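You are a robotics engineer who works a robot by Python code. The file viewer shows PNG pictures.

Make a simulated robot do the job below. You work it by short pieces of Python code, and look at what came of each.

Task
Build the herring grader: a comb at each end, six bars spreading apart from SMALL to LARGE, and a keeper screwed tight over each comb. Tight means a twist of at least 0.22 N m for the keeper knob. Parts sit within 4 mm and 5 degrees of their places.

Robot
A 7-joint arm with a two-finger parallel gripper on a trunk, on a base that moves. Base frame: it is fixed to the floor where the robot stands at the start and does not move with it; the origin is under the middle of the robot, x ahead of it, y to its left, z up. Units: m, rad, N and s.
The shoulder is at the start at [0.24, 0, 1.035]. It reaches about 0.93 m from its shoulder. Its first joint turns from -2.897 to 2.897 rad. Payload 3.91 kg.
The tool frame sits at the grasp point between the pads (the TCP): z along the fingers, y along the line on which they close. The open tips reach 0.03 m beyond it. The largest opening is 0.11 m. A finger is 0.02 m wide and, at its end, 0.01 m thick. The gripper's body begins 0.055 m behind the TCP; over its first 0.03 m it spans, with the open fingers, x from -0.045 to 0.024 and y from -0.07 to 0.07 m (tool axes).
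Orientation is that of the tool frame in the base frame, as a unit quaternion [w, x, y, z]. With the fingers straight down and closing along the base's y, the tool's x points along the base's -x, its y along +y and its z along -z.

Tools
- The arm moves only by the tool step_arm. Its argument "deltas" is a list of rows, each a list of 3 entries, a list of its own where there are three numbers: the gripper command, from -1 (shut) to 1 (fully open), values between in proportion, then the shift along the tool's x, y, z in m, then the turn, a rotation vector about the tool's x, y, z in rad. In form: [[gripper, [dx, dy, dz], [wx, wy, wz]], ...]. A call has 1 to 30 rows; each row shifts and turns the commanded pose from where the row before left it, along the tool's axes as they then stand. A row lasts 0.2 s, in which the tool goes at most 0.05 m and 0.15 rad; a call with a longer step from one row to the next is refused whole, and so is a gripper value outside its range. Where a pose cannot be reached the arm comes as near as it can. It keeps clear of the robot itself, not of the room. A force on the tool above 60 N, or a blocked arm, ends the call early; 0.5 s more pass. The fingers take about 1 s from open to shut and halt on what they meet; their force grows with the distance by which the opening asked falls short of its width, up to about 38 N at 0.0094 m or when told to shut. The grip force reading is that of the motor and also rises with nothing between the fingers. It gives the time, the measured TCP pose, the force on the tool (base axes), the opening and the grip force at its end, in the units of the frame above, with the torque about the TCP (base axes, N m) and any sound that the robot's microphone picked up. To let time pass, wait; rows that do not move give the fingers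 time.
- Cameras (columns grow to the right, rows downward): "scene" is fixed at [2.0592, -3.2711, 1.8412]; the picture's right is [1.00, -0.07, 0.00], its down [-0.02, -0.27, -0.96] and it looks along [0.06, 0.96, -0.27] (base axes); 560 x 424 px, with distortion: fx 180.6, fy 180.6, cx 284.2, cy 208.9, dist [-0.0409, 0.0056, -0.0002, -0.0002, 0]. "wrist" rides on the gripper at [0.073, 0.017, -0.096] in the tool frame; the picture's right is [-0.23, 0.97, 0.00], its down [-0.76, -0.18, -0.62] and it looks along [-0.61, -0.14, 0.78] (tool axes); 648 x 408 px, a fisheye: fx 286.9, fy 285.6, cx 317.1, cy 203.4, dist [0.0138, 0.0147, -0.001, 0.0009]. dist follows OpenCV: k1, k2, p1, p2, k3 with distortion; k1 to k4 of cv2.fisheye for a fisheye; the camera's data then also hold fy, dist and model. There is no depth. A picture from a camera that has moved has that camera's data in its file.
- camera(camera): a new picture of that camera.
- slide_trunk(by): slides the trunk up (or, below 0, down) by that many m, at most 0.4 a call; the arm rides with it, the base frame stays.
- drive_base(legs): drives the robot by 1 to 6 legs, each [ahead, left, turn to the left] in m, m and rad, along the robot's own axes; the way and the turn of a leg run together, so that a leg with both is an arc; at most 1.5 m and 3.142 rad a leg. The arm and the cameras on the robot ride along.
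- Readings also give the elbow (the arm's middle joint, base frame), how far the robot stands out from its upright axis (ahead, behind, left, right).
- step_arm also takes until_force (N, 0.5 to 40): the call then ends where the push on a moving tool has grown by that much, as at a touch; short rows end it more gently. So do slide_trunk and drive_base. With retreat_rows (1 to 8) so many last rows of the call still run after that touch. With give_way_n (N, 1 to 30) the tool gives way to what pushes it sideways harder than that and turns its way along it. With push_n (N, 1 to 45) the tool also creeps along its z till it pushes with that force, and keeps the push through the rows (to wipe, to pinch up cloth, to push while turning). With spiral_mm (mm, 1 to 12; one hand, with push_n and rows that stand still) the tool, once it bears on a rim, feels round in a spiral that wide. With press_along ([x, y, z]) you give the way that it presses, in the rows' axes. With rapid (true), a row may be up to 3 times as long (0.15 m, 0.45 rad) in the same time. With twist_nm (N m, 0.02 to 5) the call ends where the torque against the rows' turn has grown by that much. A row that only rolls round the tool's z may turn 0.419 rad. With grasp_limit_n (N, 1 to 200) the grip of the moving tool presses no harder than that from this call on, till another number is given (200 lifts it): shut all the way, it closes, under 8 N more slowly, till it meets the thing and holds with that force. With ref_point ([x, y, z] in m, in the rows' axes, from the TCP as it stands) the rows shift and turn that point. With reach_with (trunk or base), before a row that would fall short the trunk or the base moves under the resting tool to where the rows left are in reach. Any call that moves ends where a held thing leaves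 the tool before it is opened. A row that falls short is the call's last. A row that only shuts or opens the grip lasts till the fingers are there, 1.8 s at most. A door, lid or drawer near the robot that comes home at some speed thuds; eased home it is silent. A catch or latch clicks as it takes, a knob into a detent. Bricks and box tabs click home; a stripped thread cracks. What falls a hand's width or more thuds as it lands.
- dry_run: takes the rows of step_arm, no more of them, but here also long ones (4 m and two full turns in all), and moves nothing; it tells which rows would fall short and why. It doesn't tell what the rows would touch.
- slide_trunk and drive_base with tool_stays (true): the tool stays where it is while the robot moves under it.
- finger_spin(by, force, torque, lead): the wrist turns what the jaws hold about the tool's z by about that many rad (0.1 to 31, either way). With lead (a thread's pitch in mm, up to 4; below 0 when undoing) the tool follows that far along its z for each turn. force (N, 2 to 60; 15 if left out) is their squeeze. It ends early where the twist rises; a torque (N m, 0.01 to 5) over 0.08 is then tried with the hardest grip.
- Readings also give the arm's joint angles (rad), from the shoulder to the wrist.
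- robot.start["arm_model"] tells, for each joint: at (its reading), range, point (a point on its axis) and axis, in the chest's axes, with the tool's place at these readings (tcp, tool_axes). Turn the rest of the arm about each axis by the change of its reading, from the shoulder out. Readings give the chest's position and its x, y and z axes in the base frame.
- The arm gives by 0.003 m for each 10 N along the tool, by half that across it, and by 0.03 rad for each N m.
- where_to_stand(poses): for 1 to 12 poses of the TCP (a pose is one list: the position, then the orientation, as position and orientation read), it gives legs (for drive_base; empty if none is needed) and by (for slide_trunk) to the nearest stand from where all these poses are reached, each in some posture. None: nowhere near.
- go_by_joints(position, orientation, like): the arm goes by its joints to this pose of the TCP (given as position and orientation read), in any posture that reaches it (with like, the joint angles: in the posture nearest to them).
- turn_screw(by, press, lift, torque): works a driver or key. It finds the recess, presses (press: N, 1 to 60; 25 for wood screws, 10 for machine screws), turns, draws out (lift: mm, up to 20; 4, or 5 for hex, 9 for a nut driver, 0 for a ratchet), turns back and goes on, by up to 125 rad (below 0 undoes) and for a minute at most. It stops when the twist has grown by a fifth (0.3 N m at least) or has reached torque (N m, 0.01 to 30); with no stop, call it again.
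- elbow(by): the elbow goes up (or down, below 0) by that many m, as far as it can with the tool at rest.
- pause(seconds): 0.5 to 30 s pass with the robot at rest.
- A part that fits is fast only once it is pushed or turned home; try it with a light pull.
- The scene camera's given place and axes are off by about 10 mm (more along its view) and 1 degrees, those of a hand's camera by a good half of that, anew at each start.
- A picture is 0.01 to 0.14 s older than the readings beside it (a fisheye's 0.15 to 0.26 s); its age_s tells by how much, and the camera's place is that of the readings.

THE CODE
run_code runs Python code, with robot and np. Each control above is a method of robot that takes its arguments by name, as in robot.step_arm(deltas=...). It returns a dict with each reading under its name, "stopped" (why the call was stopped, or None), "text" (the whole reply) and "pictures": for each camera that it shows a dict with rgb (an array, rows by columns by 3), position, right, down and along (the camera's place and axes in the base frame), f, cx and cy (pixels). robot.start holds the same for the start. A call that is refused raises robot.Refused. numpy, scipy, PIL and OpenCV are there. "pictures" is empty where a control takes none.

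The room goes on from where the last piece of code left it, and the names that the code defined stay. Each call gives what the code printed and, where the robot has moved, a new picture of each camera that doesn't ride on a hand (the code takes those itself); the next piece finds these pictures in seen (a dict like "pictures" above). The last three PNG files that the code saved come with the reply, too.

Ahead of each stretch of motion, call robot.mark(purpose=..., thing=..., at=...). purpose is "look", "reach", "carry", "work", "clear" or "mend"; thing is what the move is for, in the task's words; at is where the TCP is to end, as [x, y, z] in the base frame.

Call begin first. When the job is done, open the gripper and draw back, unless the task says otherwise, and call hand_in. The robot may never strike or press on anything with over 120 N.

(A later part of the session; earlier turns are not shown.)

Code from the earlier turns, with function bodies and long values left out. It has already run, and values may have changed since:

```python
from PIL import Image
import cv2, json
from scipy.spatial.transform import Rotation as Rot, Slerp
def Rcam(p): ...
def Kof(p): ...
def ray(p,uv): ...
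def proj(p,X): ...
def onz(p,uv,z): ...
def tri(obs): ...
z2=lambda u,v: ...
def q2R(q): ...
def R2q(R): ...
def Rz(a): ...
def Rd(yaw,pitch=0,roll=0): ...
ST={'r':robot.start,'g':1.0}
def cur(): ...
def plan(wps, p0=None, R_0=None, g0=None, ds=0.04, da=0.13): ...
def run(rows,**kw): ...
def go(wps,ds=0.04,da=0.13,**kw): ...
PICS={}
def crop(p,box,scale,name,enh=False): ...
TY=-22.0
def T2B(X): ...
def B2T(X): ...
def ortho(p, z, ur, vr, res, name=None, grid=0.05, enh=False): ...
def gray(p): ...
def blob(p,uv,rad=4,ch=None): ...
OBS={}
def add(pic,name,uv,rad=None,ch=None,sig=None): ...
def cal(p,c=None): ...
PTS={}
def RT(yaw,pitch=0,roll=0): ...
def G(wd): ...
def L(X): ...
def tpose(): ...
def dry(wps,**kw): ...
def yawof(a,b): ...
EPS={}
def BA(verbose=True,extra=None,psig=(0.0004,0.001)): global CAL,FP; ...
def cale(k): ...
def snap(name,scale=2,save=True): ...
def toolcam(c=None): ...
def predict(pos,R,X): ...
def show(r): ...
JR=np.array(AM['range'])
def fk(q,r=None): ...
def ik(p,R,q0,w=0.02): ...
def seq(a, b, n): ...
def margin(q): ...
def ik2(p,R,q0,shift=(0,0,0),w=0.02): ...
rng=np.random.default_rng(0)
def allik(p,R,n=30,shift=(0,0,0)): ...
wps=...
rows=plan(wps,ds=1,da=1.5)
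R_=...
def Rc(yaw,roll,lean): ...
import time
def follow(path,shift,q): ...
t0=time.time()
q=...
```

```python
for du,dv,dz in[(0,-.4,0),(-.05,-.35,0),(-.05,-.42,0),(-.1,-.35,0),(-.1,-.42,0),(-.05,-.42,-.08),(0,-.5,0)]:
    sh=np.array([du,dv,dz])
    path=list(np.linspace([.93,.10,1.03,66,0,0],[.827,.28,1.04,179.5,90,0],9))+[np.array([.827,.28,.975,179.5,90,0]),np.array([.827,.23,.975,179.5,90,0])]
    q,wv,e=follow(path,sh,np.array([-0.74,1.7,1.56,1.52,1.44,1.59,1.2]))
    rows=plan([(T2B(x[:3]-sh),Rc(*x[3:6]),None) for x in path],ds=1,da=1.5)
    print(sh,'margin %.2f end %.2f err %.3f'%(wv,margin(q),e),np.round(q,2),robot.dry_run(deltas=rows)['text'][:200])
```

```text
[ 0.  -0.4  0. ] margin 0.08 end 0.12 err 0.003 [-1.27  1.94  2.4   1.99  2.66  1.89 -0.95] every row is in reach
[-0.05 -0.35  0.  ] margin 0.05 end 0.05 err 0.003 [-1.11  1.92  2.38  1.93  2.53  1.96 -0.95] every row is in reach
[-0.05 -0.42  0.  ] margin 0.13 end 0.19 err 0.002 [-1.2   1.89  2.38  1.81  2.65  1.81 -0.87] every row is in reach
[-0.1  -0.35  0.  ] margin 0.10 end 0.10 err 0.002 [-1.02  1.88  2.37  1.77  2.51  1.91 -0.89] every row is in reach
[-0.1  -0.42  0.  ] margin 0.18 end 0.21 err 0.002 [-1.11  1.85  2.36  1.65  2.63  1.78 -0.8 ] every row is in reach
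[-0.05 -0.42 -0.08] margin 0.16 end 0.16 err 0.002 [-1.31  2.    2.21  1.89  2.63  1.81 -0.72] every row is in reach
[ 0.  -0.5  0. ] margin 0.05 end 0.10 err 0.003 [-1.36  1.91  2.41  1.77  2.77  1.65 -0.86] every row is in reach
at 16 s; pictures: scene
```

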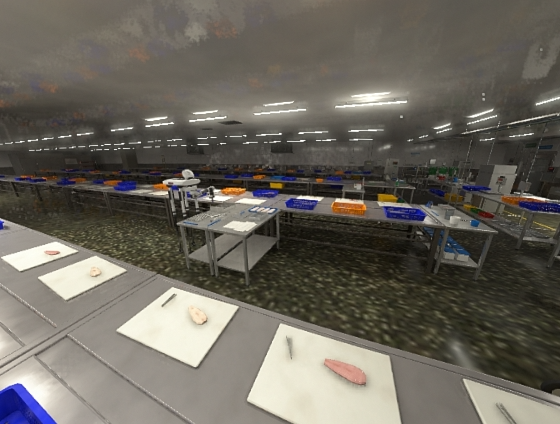

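```python
robot.mark(purpose='mend',thing='fallen wide comb',at=L(T2B([1.076,.168,.881])))
go([(T2B([1.065,.145,.99]),RT(66),G(0.055))]); print(tpose())
snap('w8')
a=ortho(cal('w8'),0.863,(0.98,1.2),(-0.02,0.30),0.00025,'o8',grid=0.02)
```

```text
t 18.5 p [1.0447, -0.2639, 0.9874] F [-0.2, -0.5, 0.6] T [-0.06, -0.01, -0.01] w 0.055 ff 0.0 stop None
   joints [-0.649, 1.759, 1.665, 1.435, 1.37, 1.513, 1.21] elbow [0.788 0.371 1.211] trunk [-0.661, 0.022]
   > joints allow a turn about the tool's z of: [1.745, -4.363]
(array([1.0675, 0.1467, 0.9874]), np.float64(66.41), array([-0.4 ,  0.25]))
at 18 s; pictures: scene, w8.png, o8.png
```

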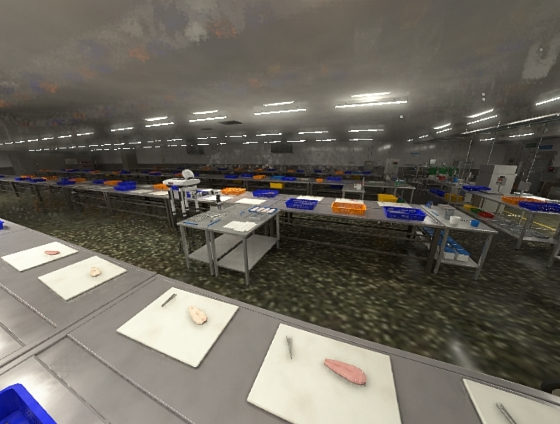

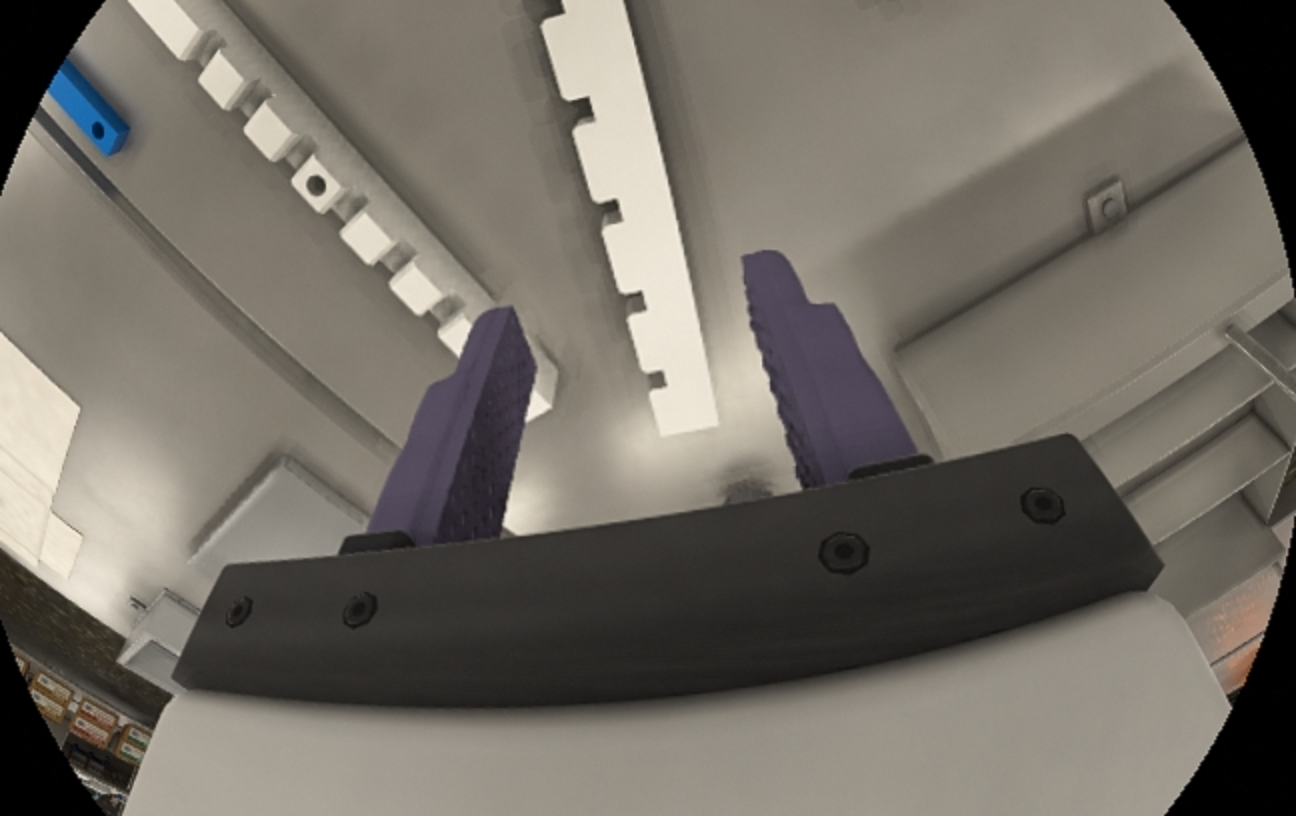

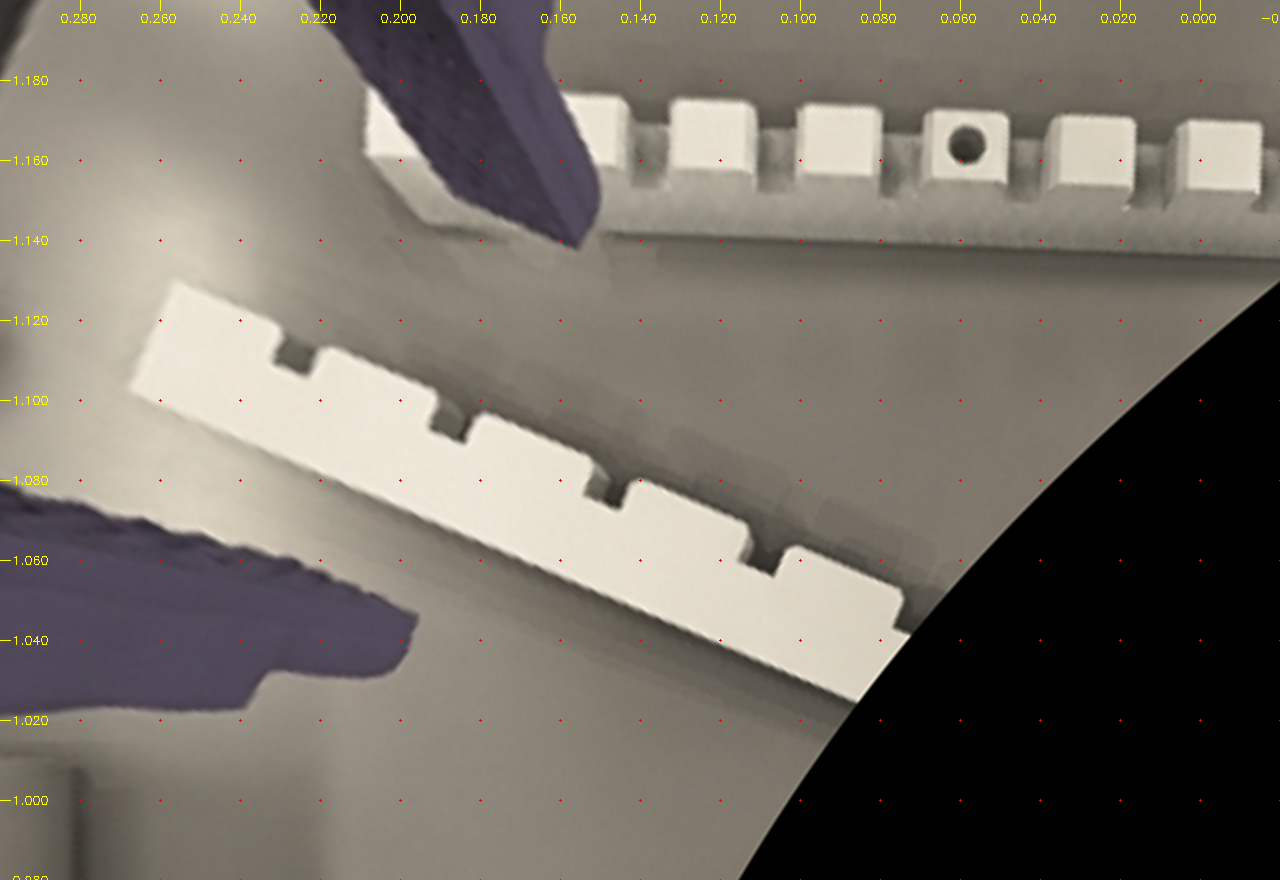

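```python
cg=T2B([1.0757,.1663,0])
rows=plan([([cg[0],cg[1],0.915],RT(66.7),G(0.052)),([cg[0],cg[1],0.8805],RT(66.7),G(0.052),0.012)])
run(rows); print(tpose())
snap('w9',save=False)
if abs(ST['r']['ft_force'][2])<6:
    run([[-1,[0,0,0],[0,0,0]]]*3); print(tpose())
    snap('w10',save=False)
    Image.fromarray(np.vstack([crop(PICS[k],(200,0,440,270),3,None) for k in('w9','w10')]).reshape(2,810,720,3).transpose(1,0,2,3).reshape(810,1440,3)).save('c13.png')
```

```text
t 19.8 p [1.0578, -0.2479, 0.8813] F [-0.1, 0.4, 0.1] T [0.01, 0.02, 0.03] w 0.0518 ff 0.0 stop None
   joints [-0.66, 1.616, 1.782, 1.408, 1.492, 1.368, 1.243] elbow [0.789 0.377 1.154] trunk [-0.661, 0.022]
   > joints allow a turn about the tool's z of: [1.745, -4.538]
(array([1.0736, 0.1664, 0.8813]), np.float64(66.41), array([ 0.24, -0.08]))
t 21.0 p [1.0592, -0.2482, 0.8804] F [-0.2, 0.0, 0.2] T [0.01, 0.01, -0.02] w 0.0293 ff 37.8 stop None
   joints [-0.66, 1.616, 1.782, 1.407, 1.492, 1.368, 1.244] elbow [0.789 0.378 1.155] trunk [-0.661, 0.022]
   > mean force: [-0.26, 0.39, 0.29]
   > joints allow a turn about the tool's z of: [1.745, -4.538]
(array([1.0751, 0.1667, 0.8804]), np.float64(66.41), array([ 0.24, -0.08]))
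at 21 s; pictures: scene, c13.png
```

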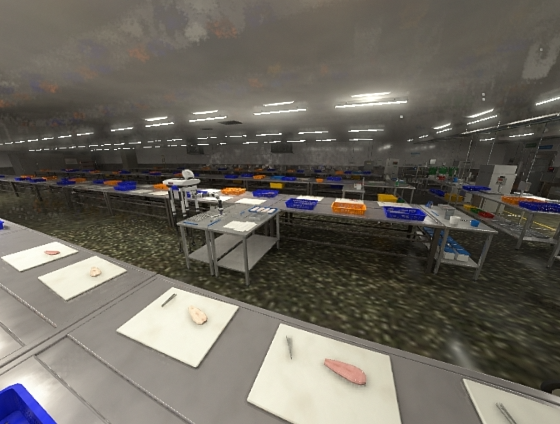

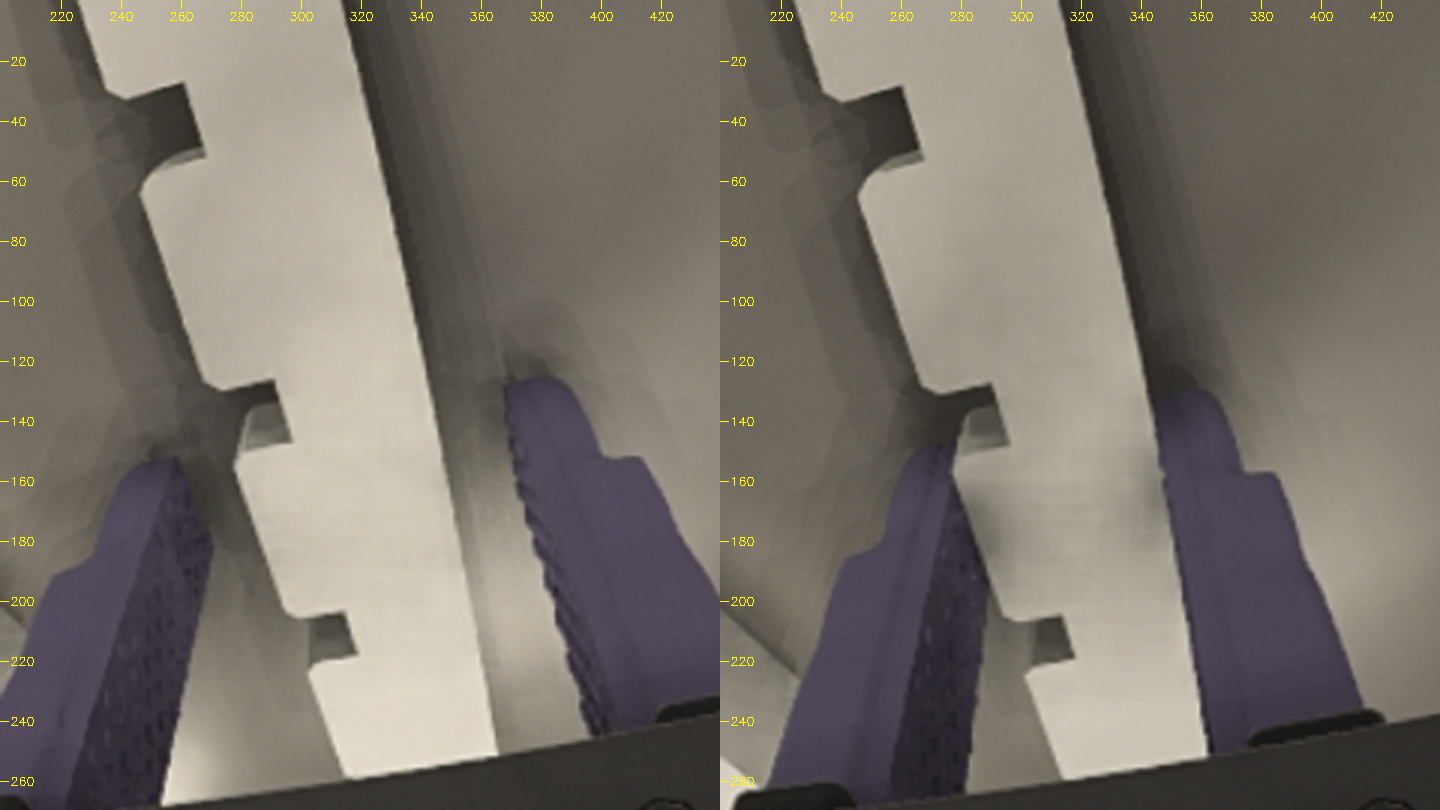

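```python
rows=plan([([cg[0],cg[1],0.902],None,-1,0.007)])+[[-1,[0,0,0],[0,0,0]]]*3
run(rows); print(tpose())
snap('w11',save=False)
Image.fromarray(np.hstack([crop(PICS[k],(200,0,440,270),3,None) for k in('w10','w11')])).save('c13.png')
```

```text
t 22.5 p [1.0606, -0.2503, 0.9021] F [0.3, -0.3, -2.9] T [0.07, -0.05, 0.03] w 0.0293 ff 38.1 stop None
   joints [-0.658, 1.644, 1.761, 1.407, 1.47, 1.395, 1.246] elbow [0.787 0.379 1.165] trunk [-0.661, 0.022]
   > mean force: [0.17, 0.3, -1.66]
   > joints allow a turn about the tool's z of: [1.745, -4.538]
(array([1.0771, 0.1652, 0.9021]), np.float64(66.41), array([0.33, 0.16]))
at 23 s; pictures: scene, c13.png
```

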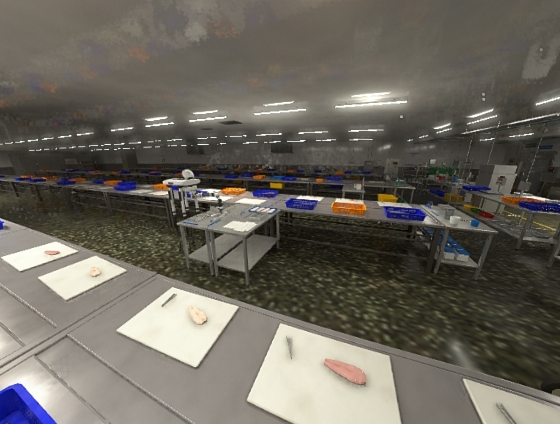

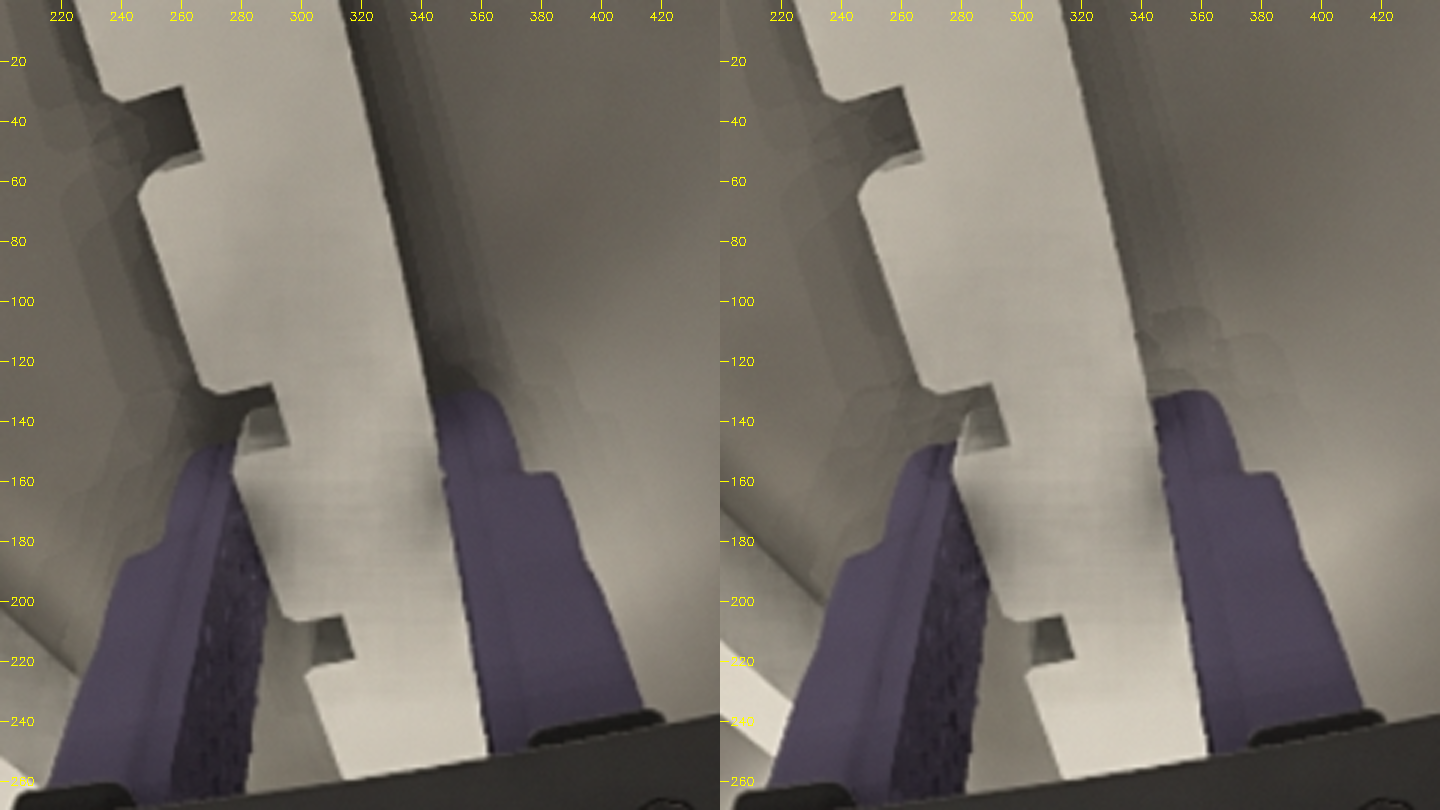

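```python
r=go([(T2B([1.065,.16,.95]),None,-1),(T2B([.90,.13,1.05]),RT(95),-1)],ds=0.025,da=0.08); print(tpose())
if not r['stopped']:
    r=robot.drive_base(legs=[[-0.05,-0.40,0]],tool_stays=True); ST['r']=r; show(r); print(tpose(), B2T(r['robot x, y, heading'][:2]+[0]))
snap('w12');
```

```text
t 25.0 p [0.8817, -0.2132, 1.052] F [-0.2, 0.5, -1.4] T [0.09, -0.02, 0.02] w 0.0293 ff 38.3 stop None
   joints [-0.948, 1.894, 1.457, 2.049, 1.229, 1.52, 0.37] elbow [0.709 0.444 1.261] trunk [-0.661, 0.022]
   > joints allow a turn about the tool's z of: [2.618, -3.491]
(array([0.8974, 0.1326, 1.052 ]), np.float64(94.91), array([-0.16, -0.04]))
t 33.9 p [0.8791, -0.2264, 1.052] F [0.2, 0.3, -1.3] T [0.07, -0.02, 0.0] w 0.0292 ff 38.3 stop None
   joints [-1.365, 1.77, 1.51, 1.419, 1.381, 1.662, 1.41] elbow [0.542 0.116 1.217] trunk [-0.66, 0.022]
(array([0.8999, 0.1194, 1.052 ]), np.float64(94.34), array([-0.12, -0.19])) [ 0.1886 -0.2203  0.    ]
at 34 s; pictures: scene, w12.png
```

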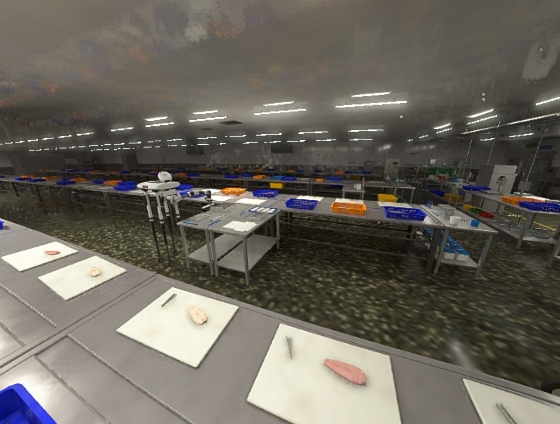

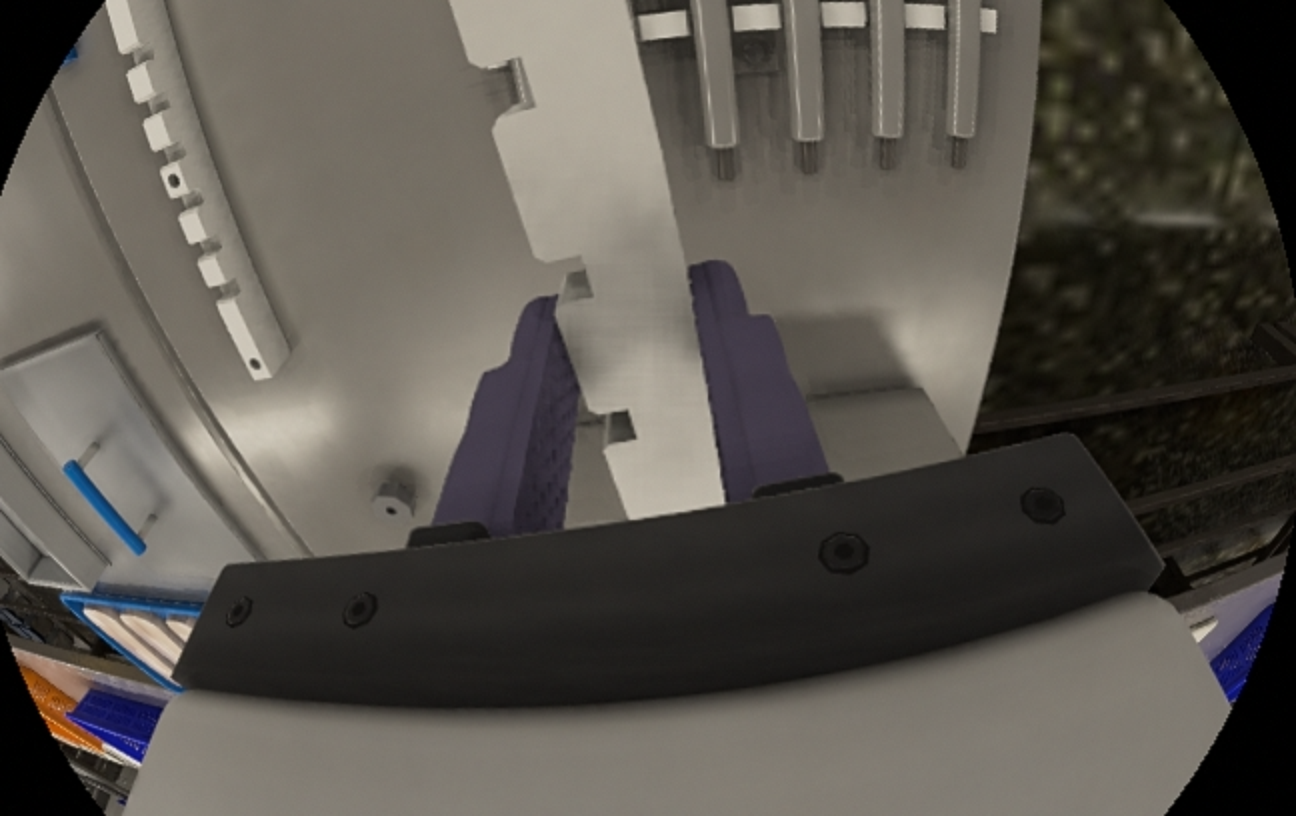

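```python
print(add('w12','cn1',(86.5,90),5),add('w12','cn2',(127,181.5),4),add('w12','nL',(195.5,255),3.5))
print(add('w8','cn1',(158,92.3),8),add('w8','kb2',(48.5,65),5,2))
p0,y0,_=tpose()
wps=seq((*p0,y0,0),(.828,.21,1.035,179.5,90),24)
rows=plan(wps,ds=.05,da=.15)
full=plan(wps+[(T2B([.828,.279,1.025]),None,None),(T2B([.828,.279,.97]),None,None),(T2B([.828,.23,.97]),None,None)],ds=1,da=1)
print(len(rows),robot.dry_run(deltas=full)['text'])
```

```text
[86.5787 89.9406] [127.0807 181.5263] [195.0712 255.0358]
[157.7679  92.2364] [48.6617 64.8498]
24 every row is in reach
at 34 s; pictures: scene
```

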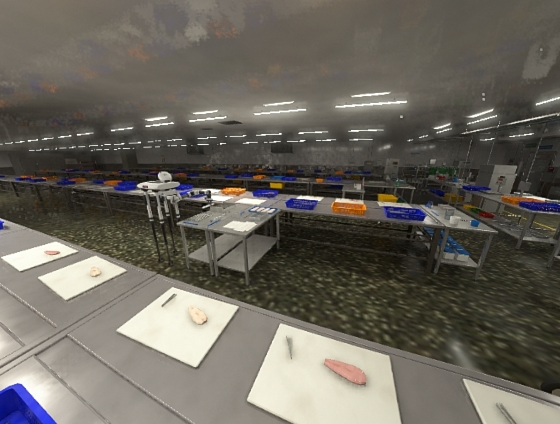

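```python
robot.mark(purpose='mend',thing='wide comb onto the pins of the LARGE end',at=L(T2B([.828,.279,.975])))
run(rows); print(tpose(), Rz(TY).T@cur()[1])
snap('w13');
```

```text
t 39.1 p [0.8461, -0.1159, 1.0341] F [0.4, 0.4, -2.4] T [-0.02, 0.09, -0.02] w 0.0292 ff 38.1 stop None
   joints [-1.309, 1.922, 2.161, 1.923, 2.67, 1.925, -0.707] elbow [0.554 0.104 1.252] trunk [-0.66, 0.022]
   > joints allow a turn about the tool's z of: [3.84, -2.443]
(array([0.8279, 0.2095, 1.0341]), np.float64(179.57), array([ 0.43, 57.29])) [[ 1.     -0.0039  0.0075]
 [-0.0075 -0.0022  1.    ]
 [-0.0039 -1.     -0.0022]]
at 39 s; pictures: scene, w13.png
```

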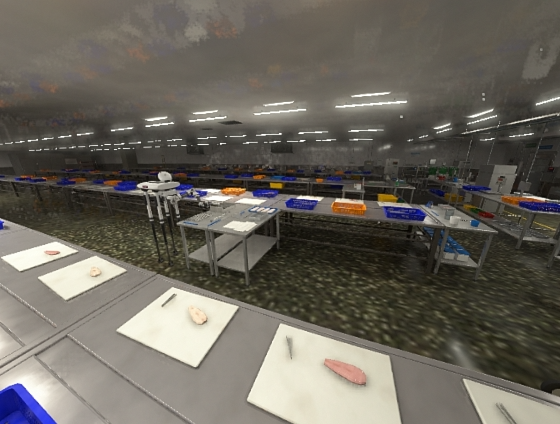

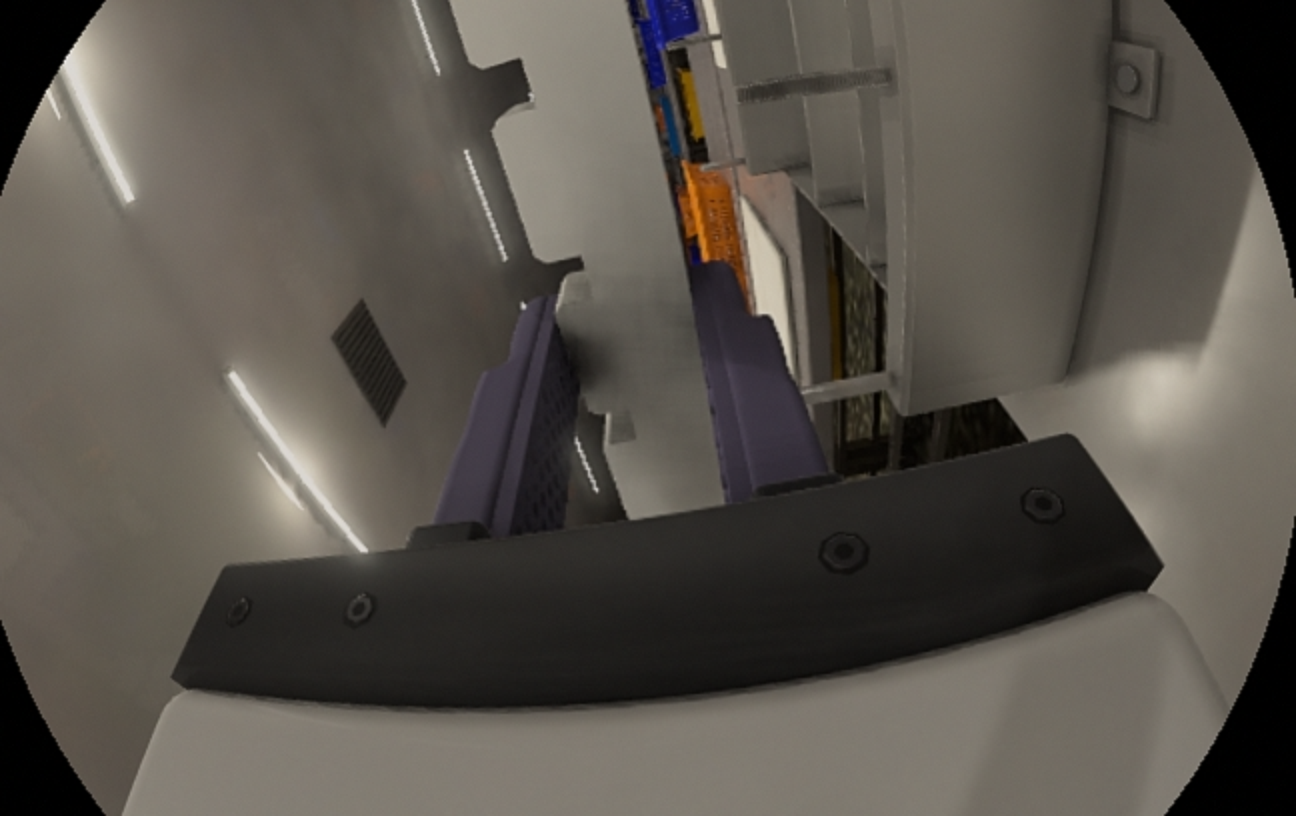

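```python
def mark(im,box,scale,uvs,col=(255,0,0)):
    for u,v in uvs: cv2.circle(im,(int((u-box[0]+.5)*scale),int((v-box[1]+.5)*scale)),2,col,-1)
    return im
def cropm(k,box,scale,names=(),X=(),enh=True):
    im=crop(PICS[k],box,scale,None,enh)
    P=[PTS[n] for n in names]+list(X)
    if P: mark(im,box,scale,proj(cale(k),P))
    return im
def save(name,*ims):
    h=max(i.shape[0] for i in ims); Image.fromarray(np.hstack([np.pad(i,((0,h-i.shape[0]),(0,4),(0,0))) for i in ims])).save(name+'.png')
save('c14',cropm('w13',(325,10,465,100),10,['sL','sLb']))
save('c15',cropm('w13',(385,170,465,220),10,['pLn','pLnb']),cropm('w13',(545,15,595,65),10,['bolt']))
save('c16',cropm('w12',(225,15,285,75),8),cropm('w12',(260,110,320,170),8),cropm('w11',(285,190,345,250),8))
```

```text
at 39 s; pictures: c14.png, c15.png, c16.png
```

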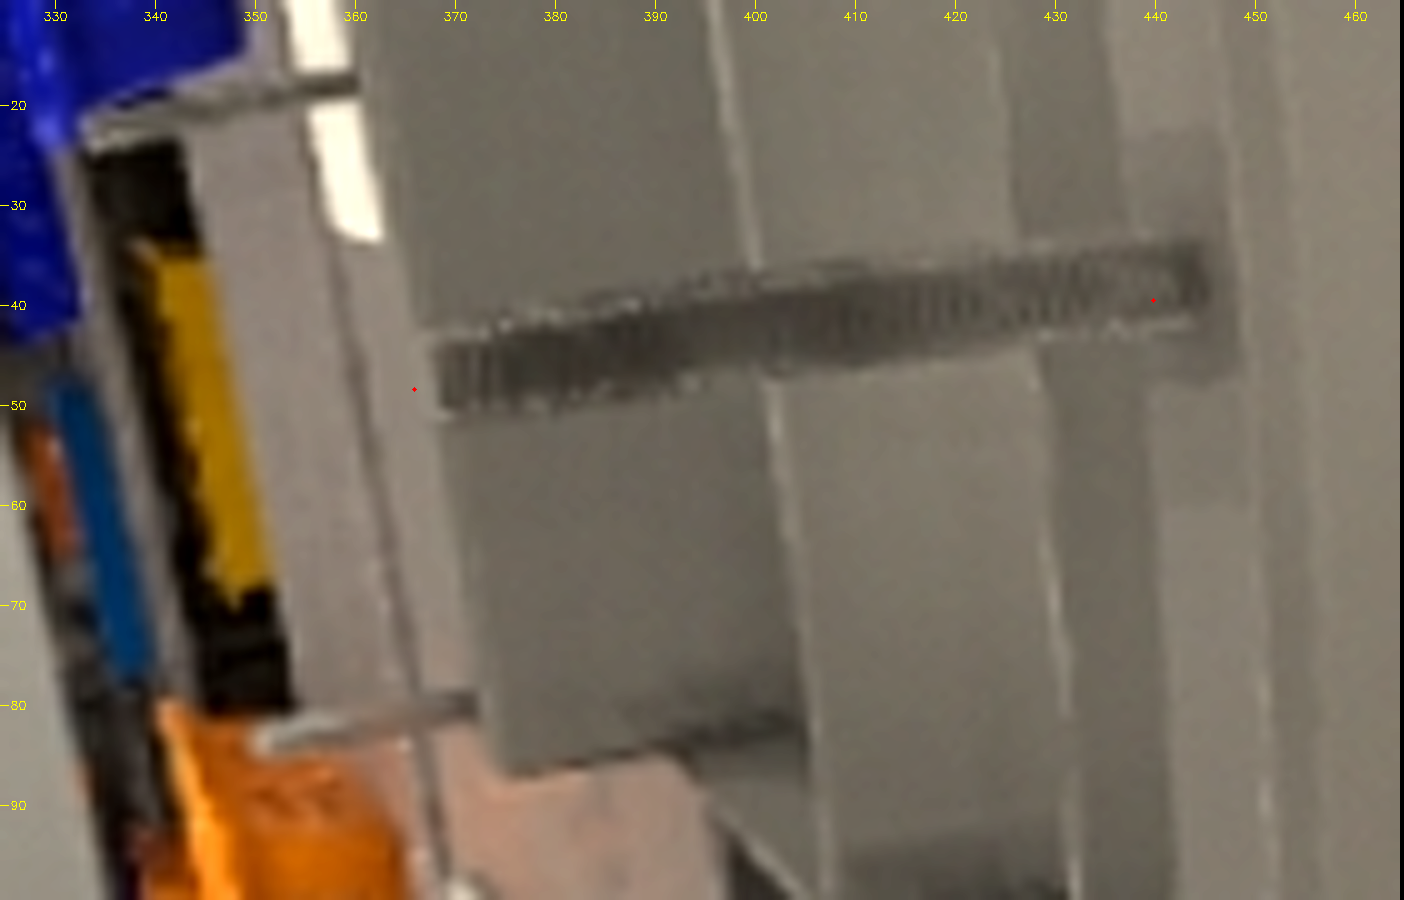

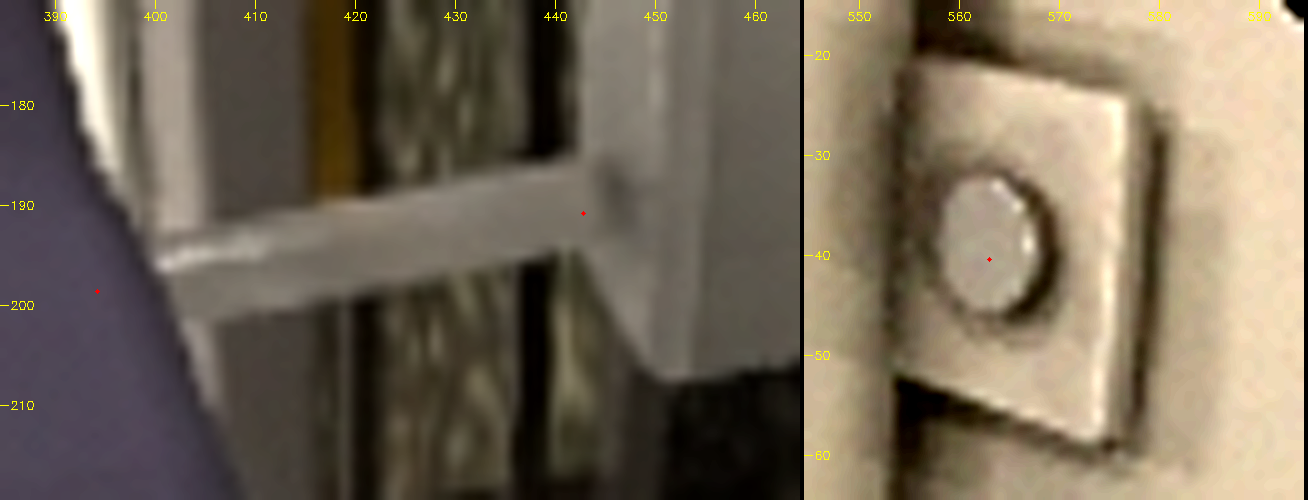

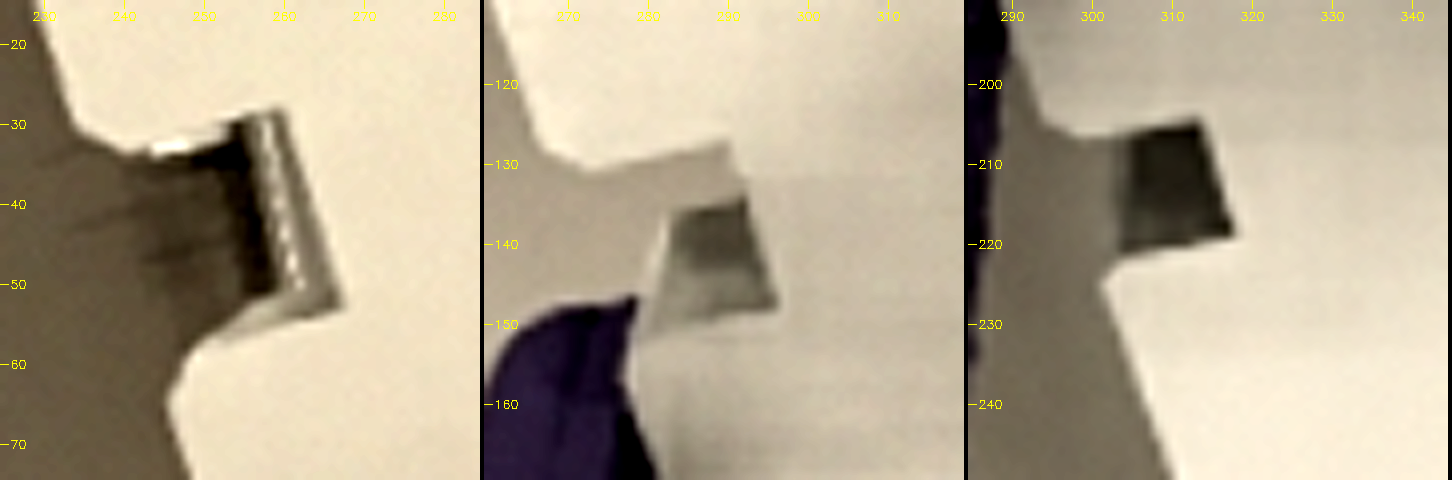

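```python
add('w13','sL',(368,47),sig=.5); add('w13','sLb',(444,37.7),sig=.7); add('w13','pLnb',(446,189),sig=.7); add('w13','bolt',(562.8,39),sig=.5)
add('w13','pSn',(350.5,84),sig=.7); add('w1','pSn',(620.5,84)); add('w0','pSn',(606.5,284))
add('w13','sS',(333.3,23),sig=.7); add('w1','sS',(605,150.5))
add('w13','d1n',(431.5,106),sig=3); del OBS[('w13','d1n')]
BA(['s','p','b','cn','nL']);
TC0=toolcam(np.zeros(6)); tc=toolcam(); print(tc['position'])
uv=np.array([(260,27.7),(267.5,53.2),(289.8,127),(296.3,148),(313.3,204),(318,219.3)])
for z in(0.015,0.0165,0.018):
    P=onz(tc,uv,z); print(z,P[:,0],P[:,1],'pitch',-np.diff(P[:,0].reshape(3,2).mean(1)),'center',P[:4,0].mean())
print('w9 tcp',B2T(PICS['w9']['tcp'][0]),'w10',B2T(PICS['w10']['tcp'][0]), 'cam z',cale('w9')['position'][2],cale('w10')['position'][2])
P=onz(cale('w10'),uv,0.864); print(B2T(P))
def tcp_from_cam(k):
    q=cal(k,np.zeros(6)); R=Rcam(q)@Rcam(TC0).T; return q['position']-R@TC0['position'],R
for k in('w9','w10','w11','w13'):
    t,R=tcp_from_cam(k); print(k,B2T(t),B2T(PICS[k]['tcp'][0]),np.degrees(Rot.from_matrix(PICS[k]['tcp'][1].T@R).as_rotvec()),np.degrees(R[2]))
```

```text
CAL mm [0.0417 3.6485 4.5716] deg [-0.0843  0.0443  0.2235] sd [0.5193 0.4454 0.589 ] [0.0745 0.0942 0.0722] rms 0.6503707673913635 FP [0.0009 0.0096 0.0302 0.     0.0003]
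bolt [0.8653 0.2836 0.8535] sd [0.4 0.8 0.9] [('w1', 0.5), ('w13', 0.5), ('w3', 0.3), ('w4', 1.2), ('w6', 0.3), ('w7', 0.2)]
cn0 [ 1.1471 -0.0701  0.8759] sd [0.7 0.8 1.2] [('w2', 0.1), ('w3', 0.2), ('w4', 0.2), ('w6', 0.1), ('w7', 0.3)]
cn1 [1.153  0.0589 0.8767] sd [0.6 0.5 0.9] [('w12', 0.5), ('w2', 0.2), ('w3', 0.2), ('w4', 0.2), ('w5', 0.1), ('w6', 0.1), ('w7', 0.2), ('w8', 0.2)]
cn2 [1.1598 0.1883 0.8764] sd [1.  0.6 1.3] [('w12', 0.3), ('w3', 0.1), ('w6', 0.2)]
nL [1.1245 0.3387 0.8711] sd [1.6 1.  2. ] [('w12', 0.0), ('w2', 0.0)]
pLfb [0.994  0.305  0.9411] sd [1.1 1.1 1.5] [('w2', 2.0), ('w6', 0.3), ('w7', 1.0)]
pLn [0.7365 0.3091 0.9847] sd [0.9 1.1 1.2] [('w1', 0.0), ('w3', 0.0)]
pLnb [0.7372 0.307  0.939 ] sd [0.8 1.6 1. ] [('w1', 0.9), ('w13', 0.3), ('w3', 1.5)]
pSn [0.7397 0.6856 0.9865] sd [1.7 2.8 1.6] [('w0', 0.2), ('w1', 0.6), ('w13', 0.9)]
sL [0.8657 0.3058 0.9911] sd [0.4 0.6 0.6] [('w1', 1.3), ('w13', 0.1), ('w6', 0.8), ('w7', 0.5)]
sLb [0.8652 0.3067 0.9385] sd [0.5 0.9 0.8] [('w1', 1.4), ('w13', 0.5), ('w6', 1.3), ('w7', 0.1)]
sS [0.8659 0.683  0.9928] sd [2.  2.8 1.5] [('w1', 0.0), ('w13', 0.0)]
[ 0.0666  0.0163 -0.0935]
0.015 [ 0.0653  0.0552  0.0237  0.0136 -0.0178 -0.028 ] [-0.0046 -0.0047 -0.0049 -0.0049 -0.0052 -0.0052] pitch [0.0416 0.0416] center 0.039454818242232764
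0.0165 [ 0.0653  0.055   0.0231  0.0129 -0.0189 -0.0293] [-0.0049 -0.005  -0.0052 -0.0052 -0.0054 -0.0055] pitch [0.0421 0.0421] center 0.03907900025856019
0.018 [ 0.0652  0.0549  0.0225  0.0122 -0.0201 -0.0306] [-0.0052 -0.0053 -0.0055 -0.0055 -0.0057 -0.0058] pitch [0.0427 0.0427] center 0.03870318227488761
w9 tcp [1.0736 0.1664 0.8813] w10 [1.0751 0.1667 0.8804] cam z 0.9743038765687169 0.9739159322782098
[[1.0532 0.1049 0.864 ]
 [1.0574 0.1143 0.864 ]
 [1.0703 0.1435 0.864 ]
 [1.0745 0.1528 0.864 ]
 [1.0875 0.182  0.864 ]
 [1.0917 0.1915 0.864 ]]
w9 [1.0739 0.1655 0.8808] [1.0736 0.1664 0.8813] [-0.0384 -0.0022 -0.0562] [ -0.0215  -0.2171 -57.2954]
w10 [1.0747 0.1667 0.8806] [1.0751 0.1667 0.8804] [ 0.0047 -0.1164  0.0008] [ -0.1359  -0.2601 -57.295 ]
w11 [1.0772 0.1657 0.9014] [1.0771 0.1652 0.9021] [0.0327 0.012  0.0037] [ -0.2629  -0.2686 -57.2945]
w13 [0.8296 0.209  1.0339] [0.8279 0.2095 1.0341] [ 0.0816 -0.072  -0.152 ] [ -0.0708 -57.2957  -0.045 ]
at 39 s; pictures: none, as the robot has not moved
```

```python
def rot90(a): return np.ascontiguousarray(np.rot90(a,-1))
ims=[ortho(cale(k),0.939,(0.71,1.03),(0.28,0.335),0.00025,None,grid=0.01,enh=True) for k in('w7','w1','w6','w3')]
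for im in ims:
    for u,v in[(0.7368,0.3075),(0.8656,0.306),(0.9942,0.305)]: cv2.circle(im,(int((0.335-v)/.00025),int((1.03-u)/.00025)),16,(0,255,0),1)
save('o9',*ims)
```

```text
at 39 s; pictures: o9.png
```

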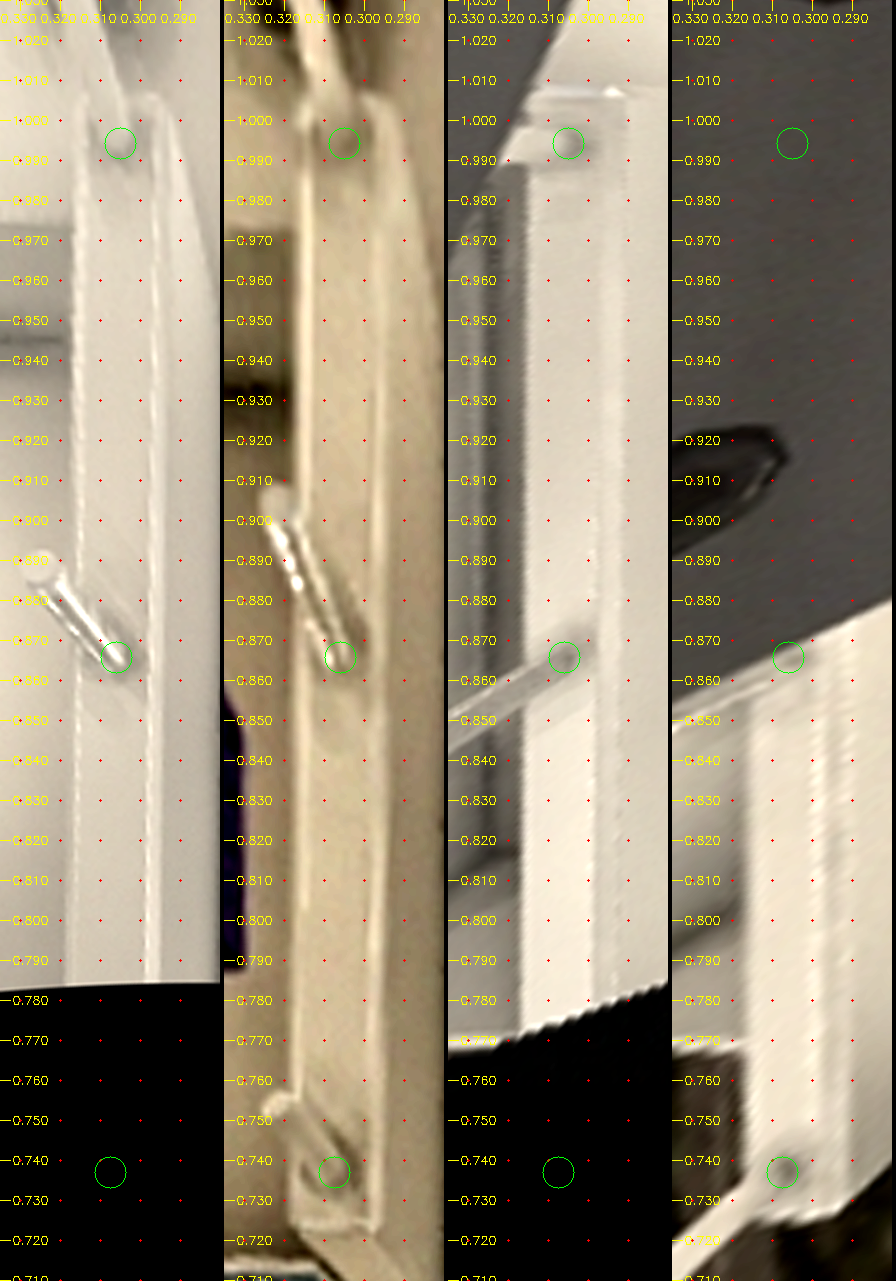

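```python
GY=-0.45
hole_t=np.array([0.0391,0.0154,0.0245])
Rp=RT(180+GY,0,90)@Rot.from_rotvec([0,0,-0.006]).as_matrix()
SL=np.array([.8656,.306])
tgt=T2B([SL[0],SL[1],0.997])-Rp@hole_t
def best():
    # pose from the reading and the last picture together
    k=list(PICS)[-1]; t,R=tcp_from_cam(k); t2,R2=PICS[k]['tcp']
    return (t+t2)/2,Rot.from_matrix(np.array([R,R2])).mean().as_matrix()
p0,R_0=best()
run(plan([(tgt+[0,0,0.008]-Rp[:,2]*0.02,Rp,-1,0.025),(tgt,Rp,-1,0.012)],p0=p0,R_0=R_0))
snap('w14',save=False)
def local(k,X):
    q=cal(k); return proj(toolcam(),X)
t,R=best(); print(B2T(t+R@hole_t),np.degrees(Rot.from_matrix(Rp.T@R).as_rotvec()))
box=(290,40,470,140); im=cropm('w14',box,8,['sL','sLb'])
mark(im,box,8,proj(toolcam(),[hole_t+[0,d,0] for d in(0,.005,.01,.02,.03,.04,.05)]),(0,255,0))
save('c17',im)
```

```text
t 40.5 p [0.8714, -0.0487, 1.0128] F [0.1, -0.1, -2.4] T [0.0, 0.08, 0.01] w 0.0292 ff 38.4 stop None
   joints [-1.344, 1.881, 2.231, 1.763, 2.747, 1.751, -0.702] elbow [0.54  0.114 1.234] trunk [-0.66, 0.022]
   > joints allow a turn about the tool's z of: [3.84, -2.269]
[0.8654 0.3053 0.9971] [-0.015  -0.0258  0.0315]
at 40 s; pictures: scene, c17.png
```

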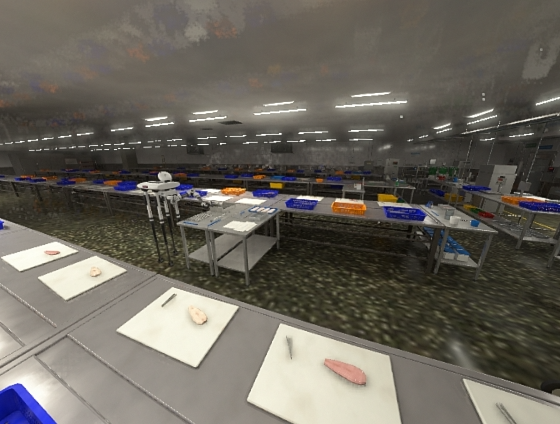

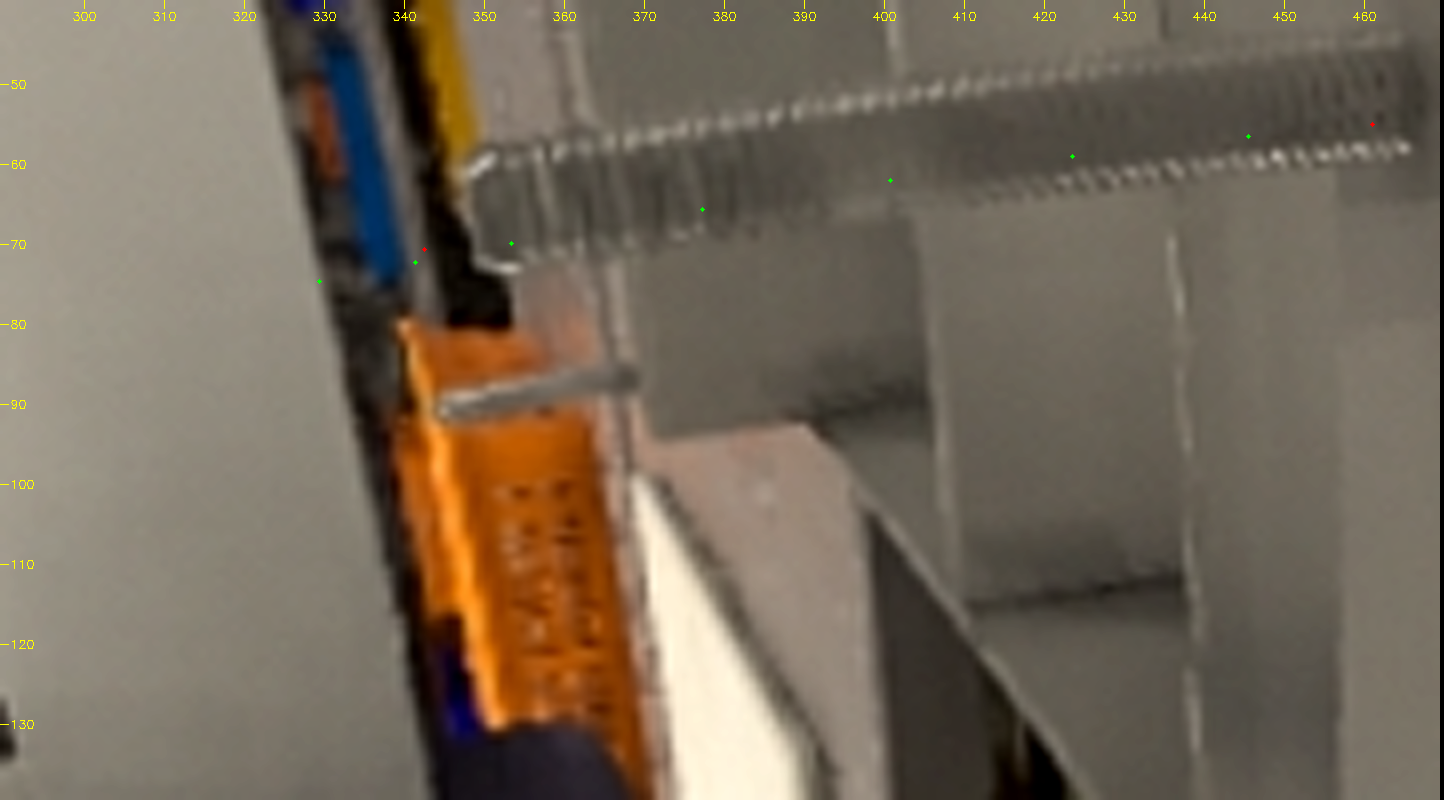

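```python
tc=toolcam()
for z in(0.0225,0.0245,0.0265):
    P=onz(tc,[(349,66.4),(464.5,51.3)],z); print(z,P,np.linalg.norm(P[0]-P[1]))
add('w14','sL',(349,66.4),sig=.5); add('w14','sLb',(464.5,51.3),sig=.9); add('w14','pSn',(343.5,91),sig=.7)
BA(['s','p','b'],psig=(0.0007,0.0015));
print({k:np.round(np.r_[e[:3]*1e3,np.degrees(e[3:])],2).tolist() for k,e in EPS.items()})
q=cale('w14'); R=Rcam(q)@Rcam(toolcam()).T; t=q['position']-R@toolcam()['position']
print('stud in tool',R.T@(PTS['sL']-t),R.T@(PTS['sLb']-t))
Image.fromarray(PICS['w14']['rgb']).resize((1296,816),Image.BICUBIC).save('w14.png')
```

```text
0.0225 [[0.0414 0.0238 0.0225]
 [0.0411 0.0736 0.0225]] 0.04978618521176479
0.0245 [[0.0409 0.0239 0.0245]
 [0.0406 0.0745 0.0245]] 0.05064415407971537
0.0265 [[0.0405 0.024  0.0265]
 [0.0402 0.0755 0.0265]] 0.05150212294766595
CAL mm [-0.1353  3.4705  4.5396] deg [-0.0694 -0.0126  0.2996] sd [0.5586 0.5105 0.6788] [0.0946 0.1119 0.0828] rms 0.5295521706768871 FP [ 0.0008  0.0096  0.03   -0.0003  0.0001]
bolt [0.8658 0.2837 0.8527] sd [0.5 0.9 1. ] [('w1', 0.4), ('w13', 0.4), ('w3', 0.2), ('w4', 0.9), ('w6', 0.5), ('w7', 0.2)]
pLfb [0.9949 0.3052 0.9401] sd [1.1 1.2 1.5] [('w2', 1.7), ('w6', 0.3), ('w7', 0.9)]
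pLn [0.7368 0.3095 0.9842] sd [1.  1.3 1.4] [('w1', 0.1), ('w3', 0.1)]
pLnb [0.7376 0.3074 0.9384] sd [0.9 1.7 1.1] [('w1', 0.9), ('w13', 0.3), ('w3', 1.5)]
pSn [0.7416 0.6893 0.9841] sd [1.6 3.1 1.4] [('w0', 0.2), ('w1', 0.5), ('w13', 1.4), ('w14', 0.6)]
sL [0.8663 0.3062 0.99  ] sd [0.5 0.7 0.7] [('w1', 1.2), ('w13', 0.4), ('w14', 0.3), ('w6', 0.5), ('w7', 0.4)]
sLb [0.8659 0.307  0.938 ] sd [0.5 1.  0.9] [('w1', 1.3), ('w13', 0.9), ('w14', 0.6), ('w6', 0.9), ('w7', 0.5)]
sS [0.8672 0.6843 0.9918] sd [2.2 3.2 1.6] [('w1', 0.1), ('w13', 0.1)]
{'w1': [1.55, 0.0, 0.09, 0.03, 0.05, -0.02], 'w2': [0.34, 0.27, -0.63, -0.03, 0.02, 0.04], 'w3': [-0.05, -0.26, 0.29, 0.03, -0.01, -0.09], 'w4': [0.64, -0.49, -0.08, 0.01, 0.0, 0.09], 'w5': [-0.25, 0.46, 1.25, -0.04, 0.06, 0.01], 'w6': [-0.56, 0.16, 1.73, -0.01, -0.05, 0.08], 'w7': [0.24, 0.15, 0.6, -0.11, 0.27, -0.51], 'w0': [-0.02, -0.71, 0.34, 0.04, -0.02, -0.05], 'w12': [-0.16, 0.2, -0.97, 0.01, -0.05, -0.04], 'w13': [0.4, 0.0, -0.41, 0.07, 0.01, 0.02], 'w8': [0.63, -0.96, -1.12, 0.09, -0.08, 0.13], 'w14': [-1.32, 1.0, 0.23, -0.06, -0.05, -0.01]}
stud in tool [0.0408 0.0237 0.026 ] [0.0401 0.0757 0.0268]
at 40 s; pictures: w14.png
```

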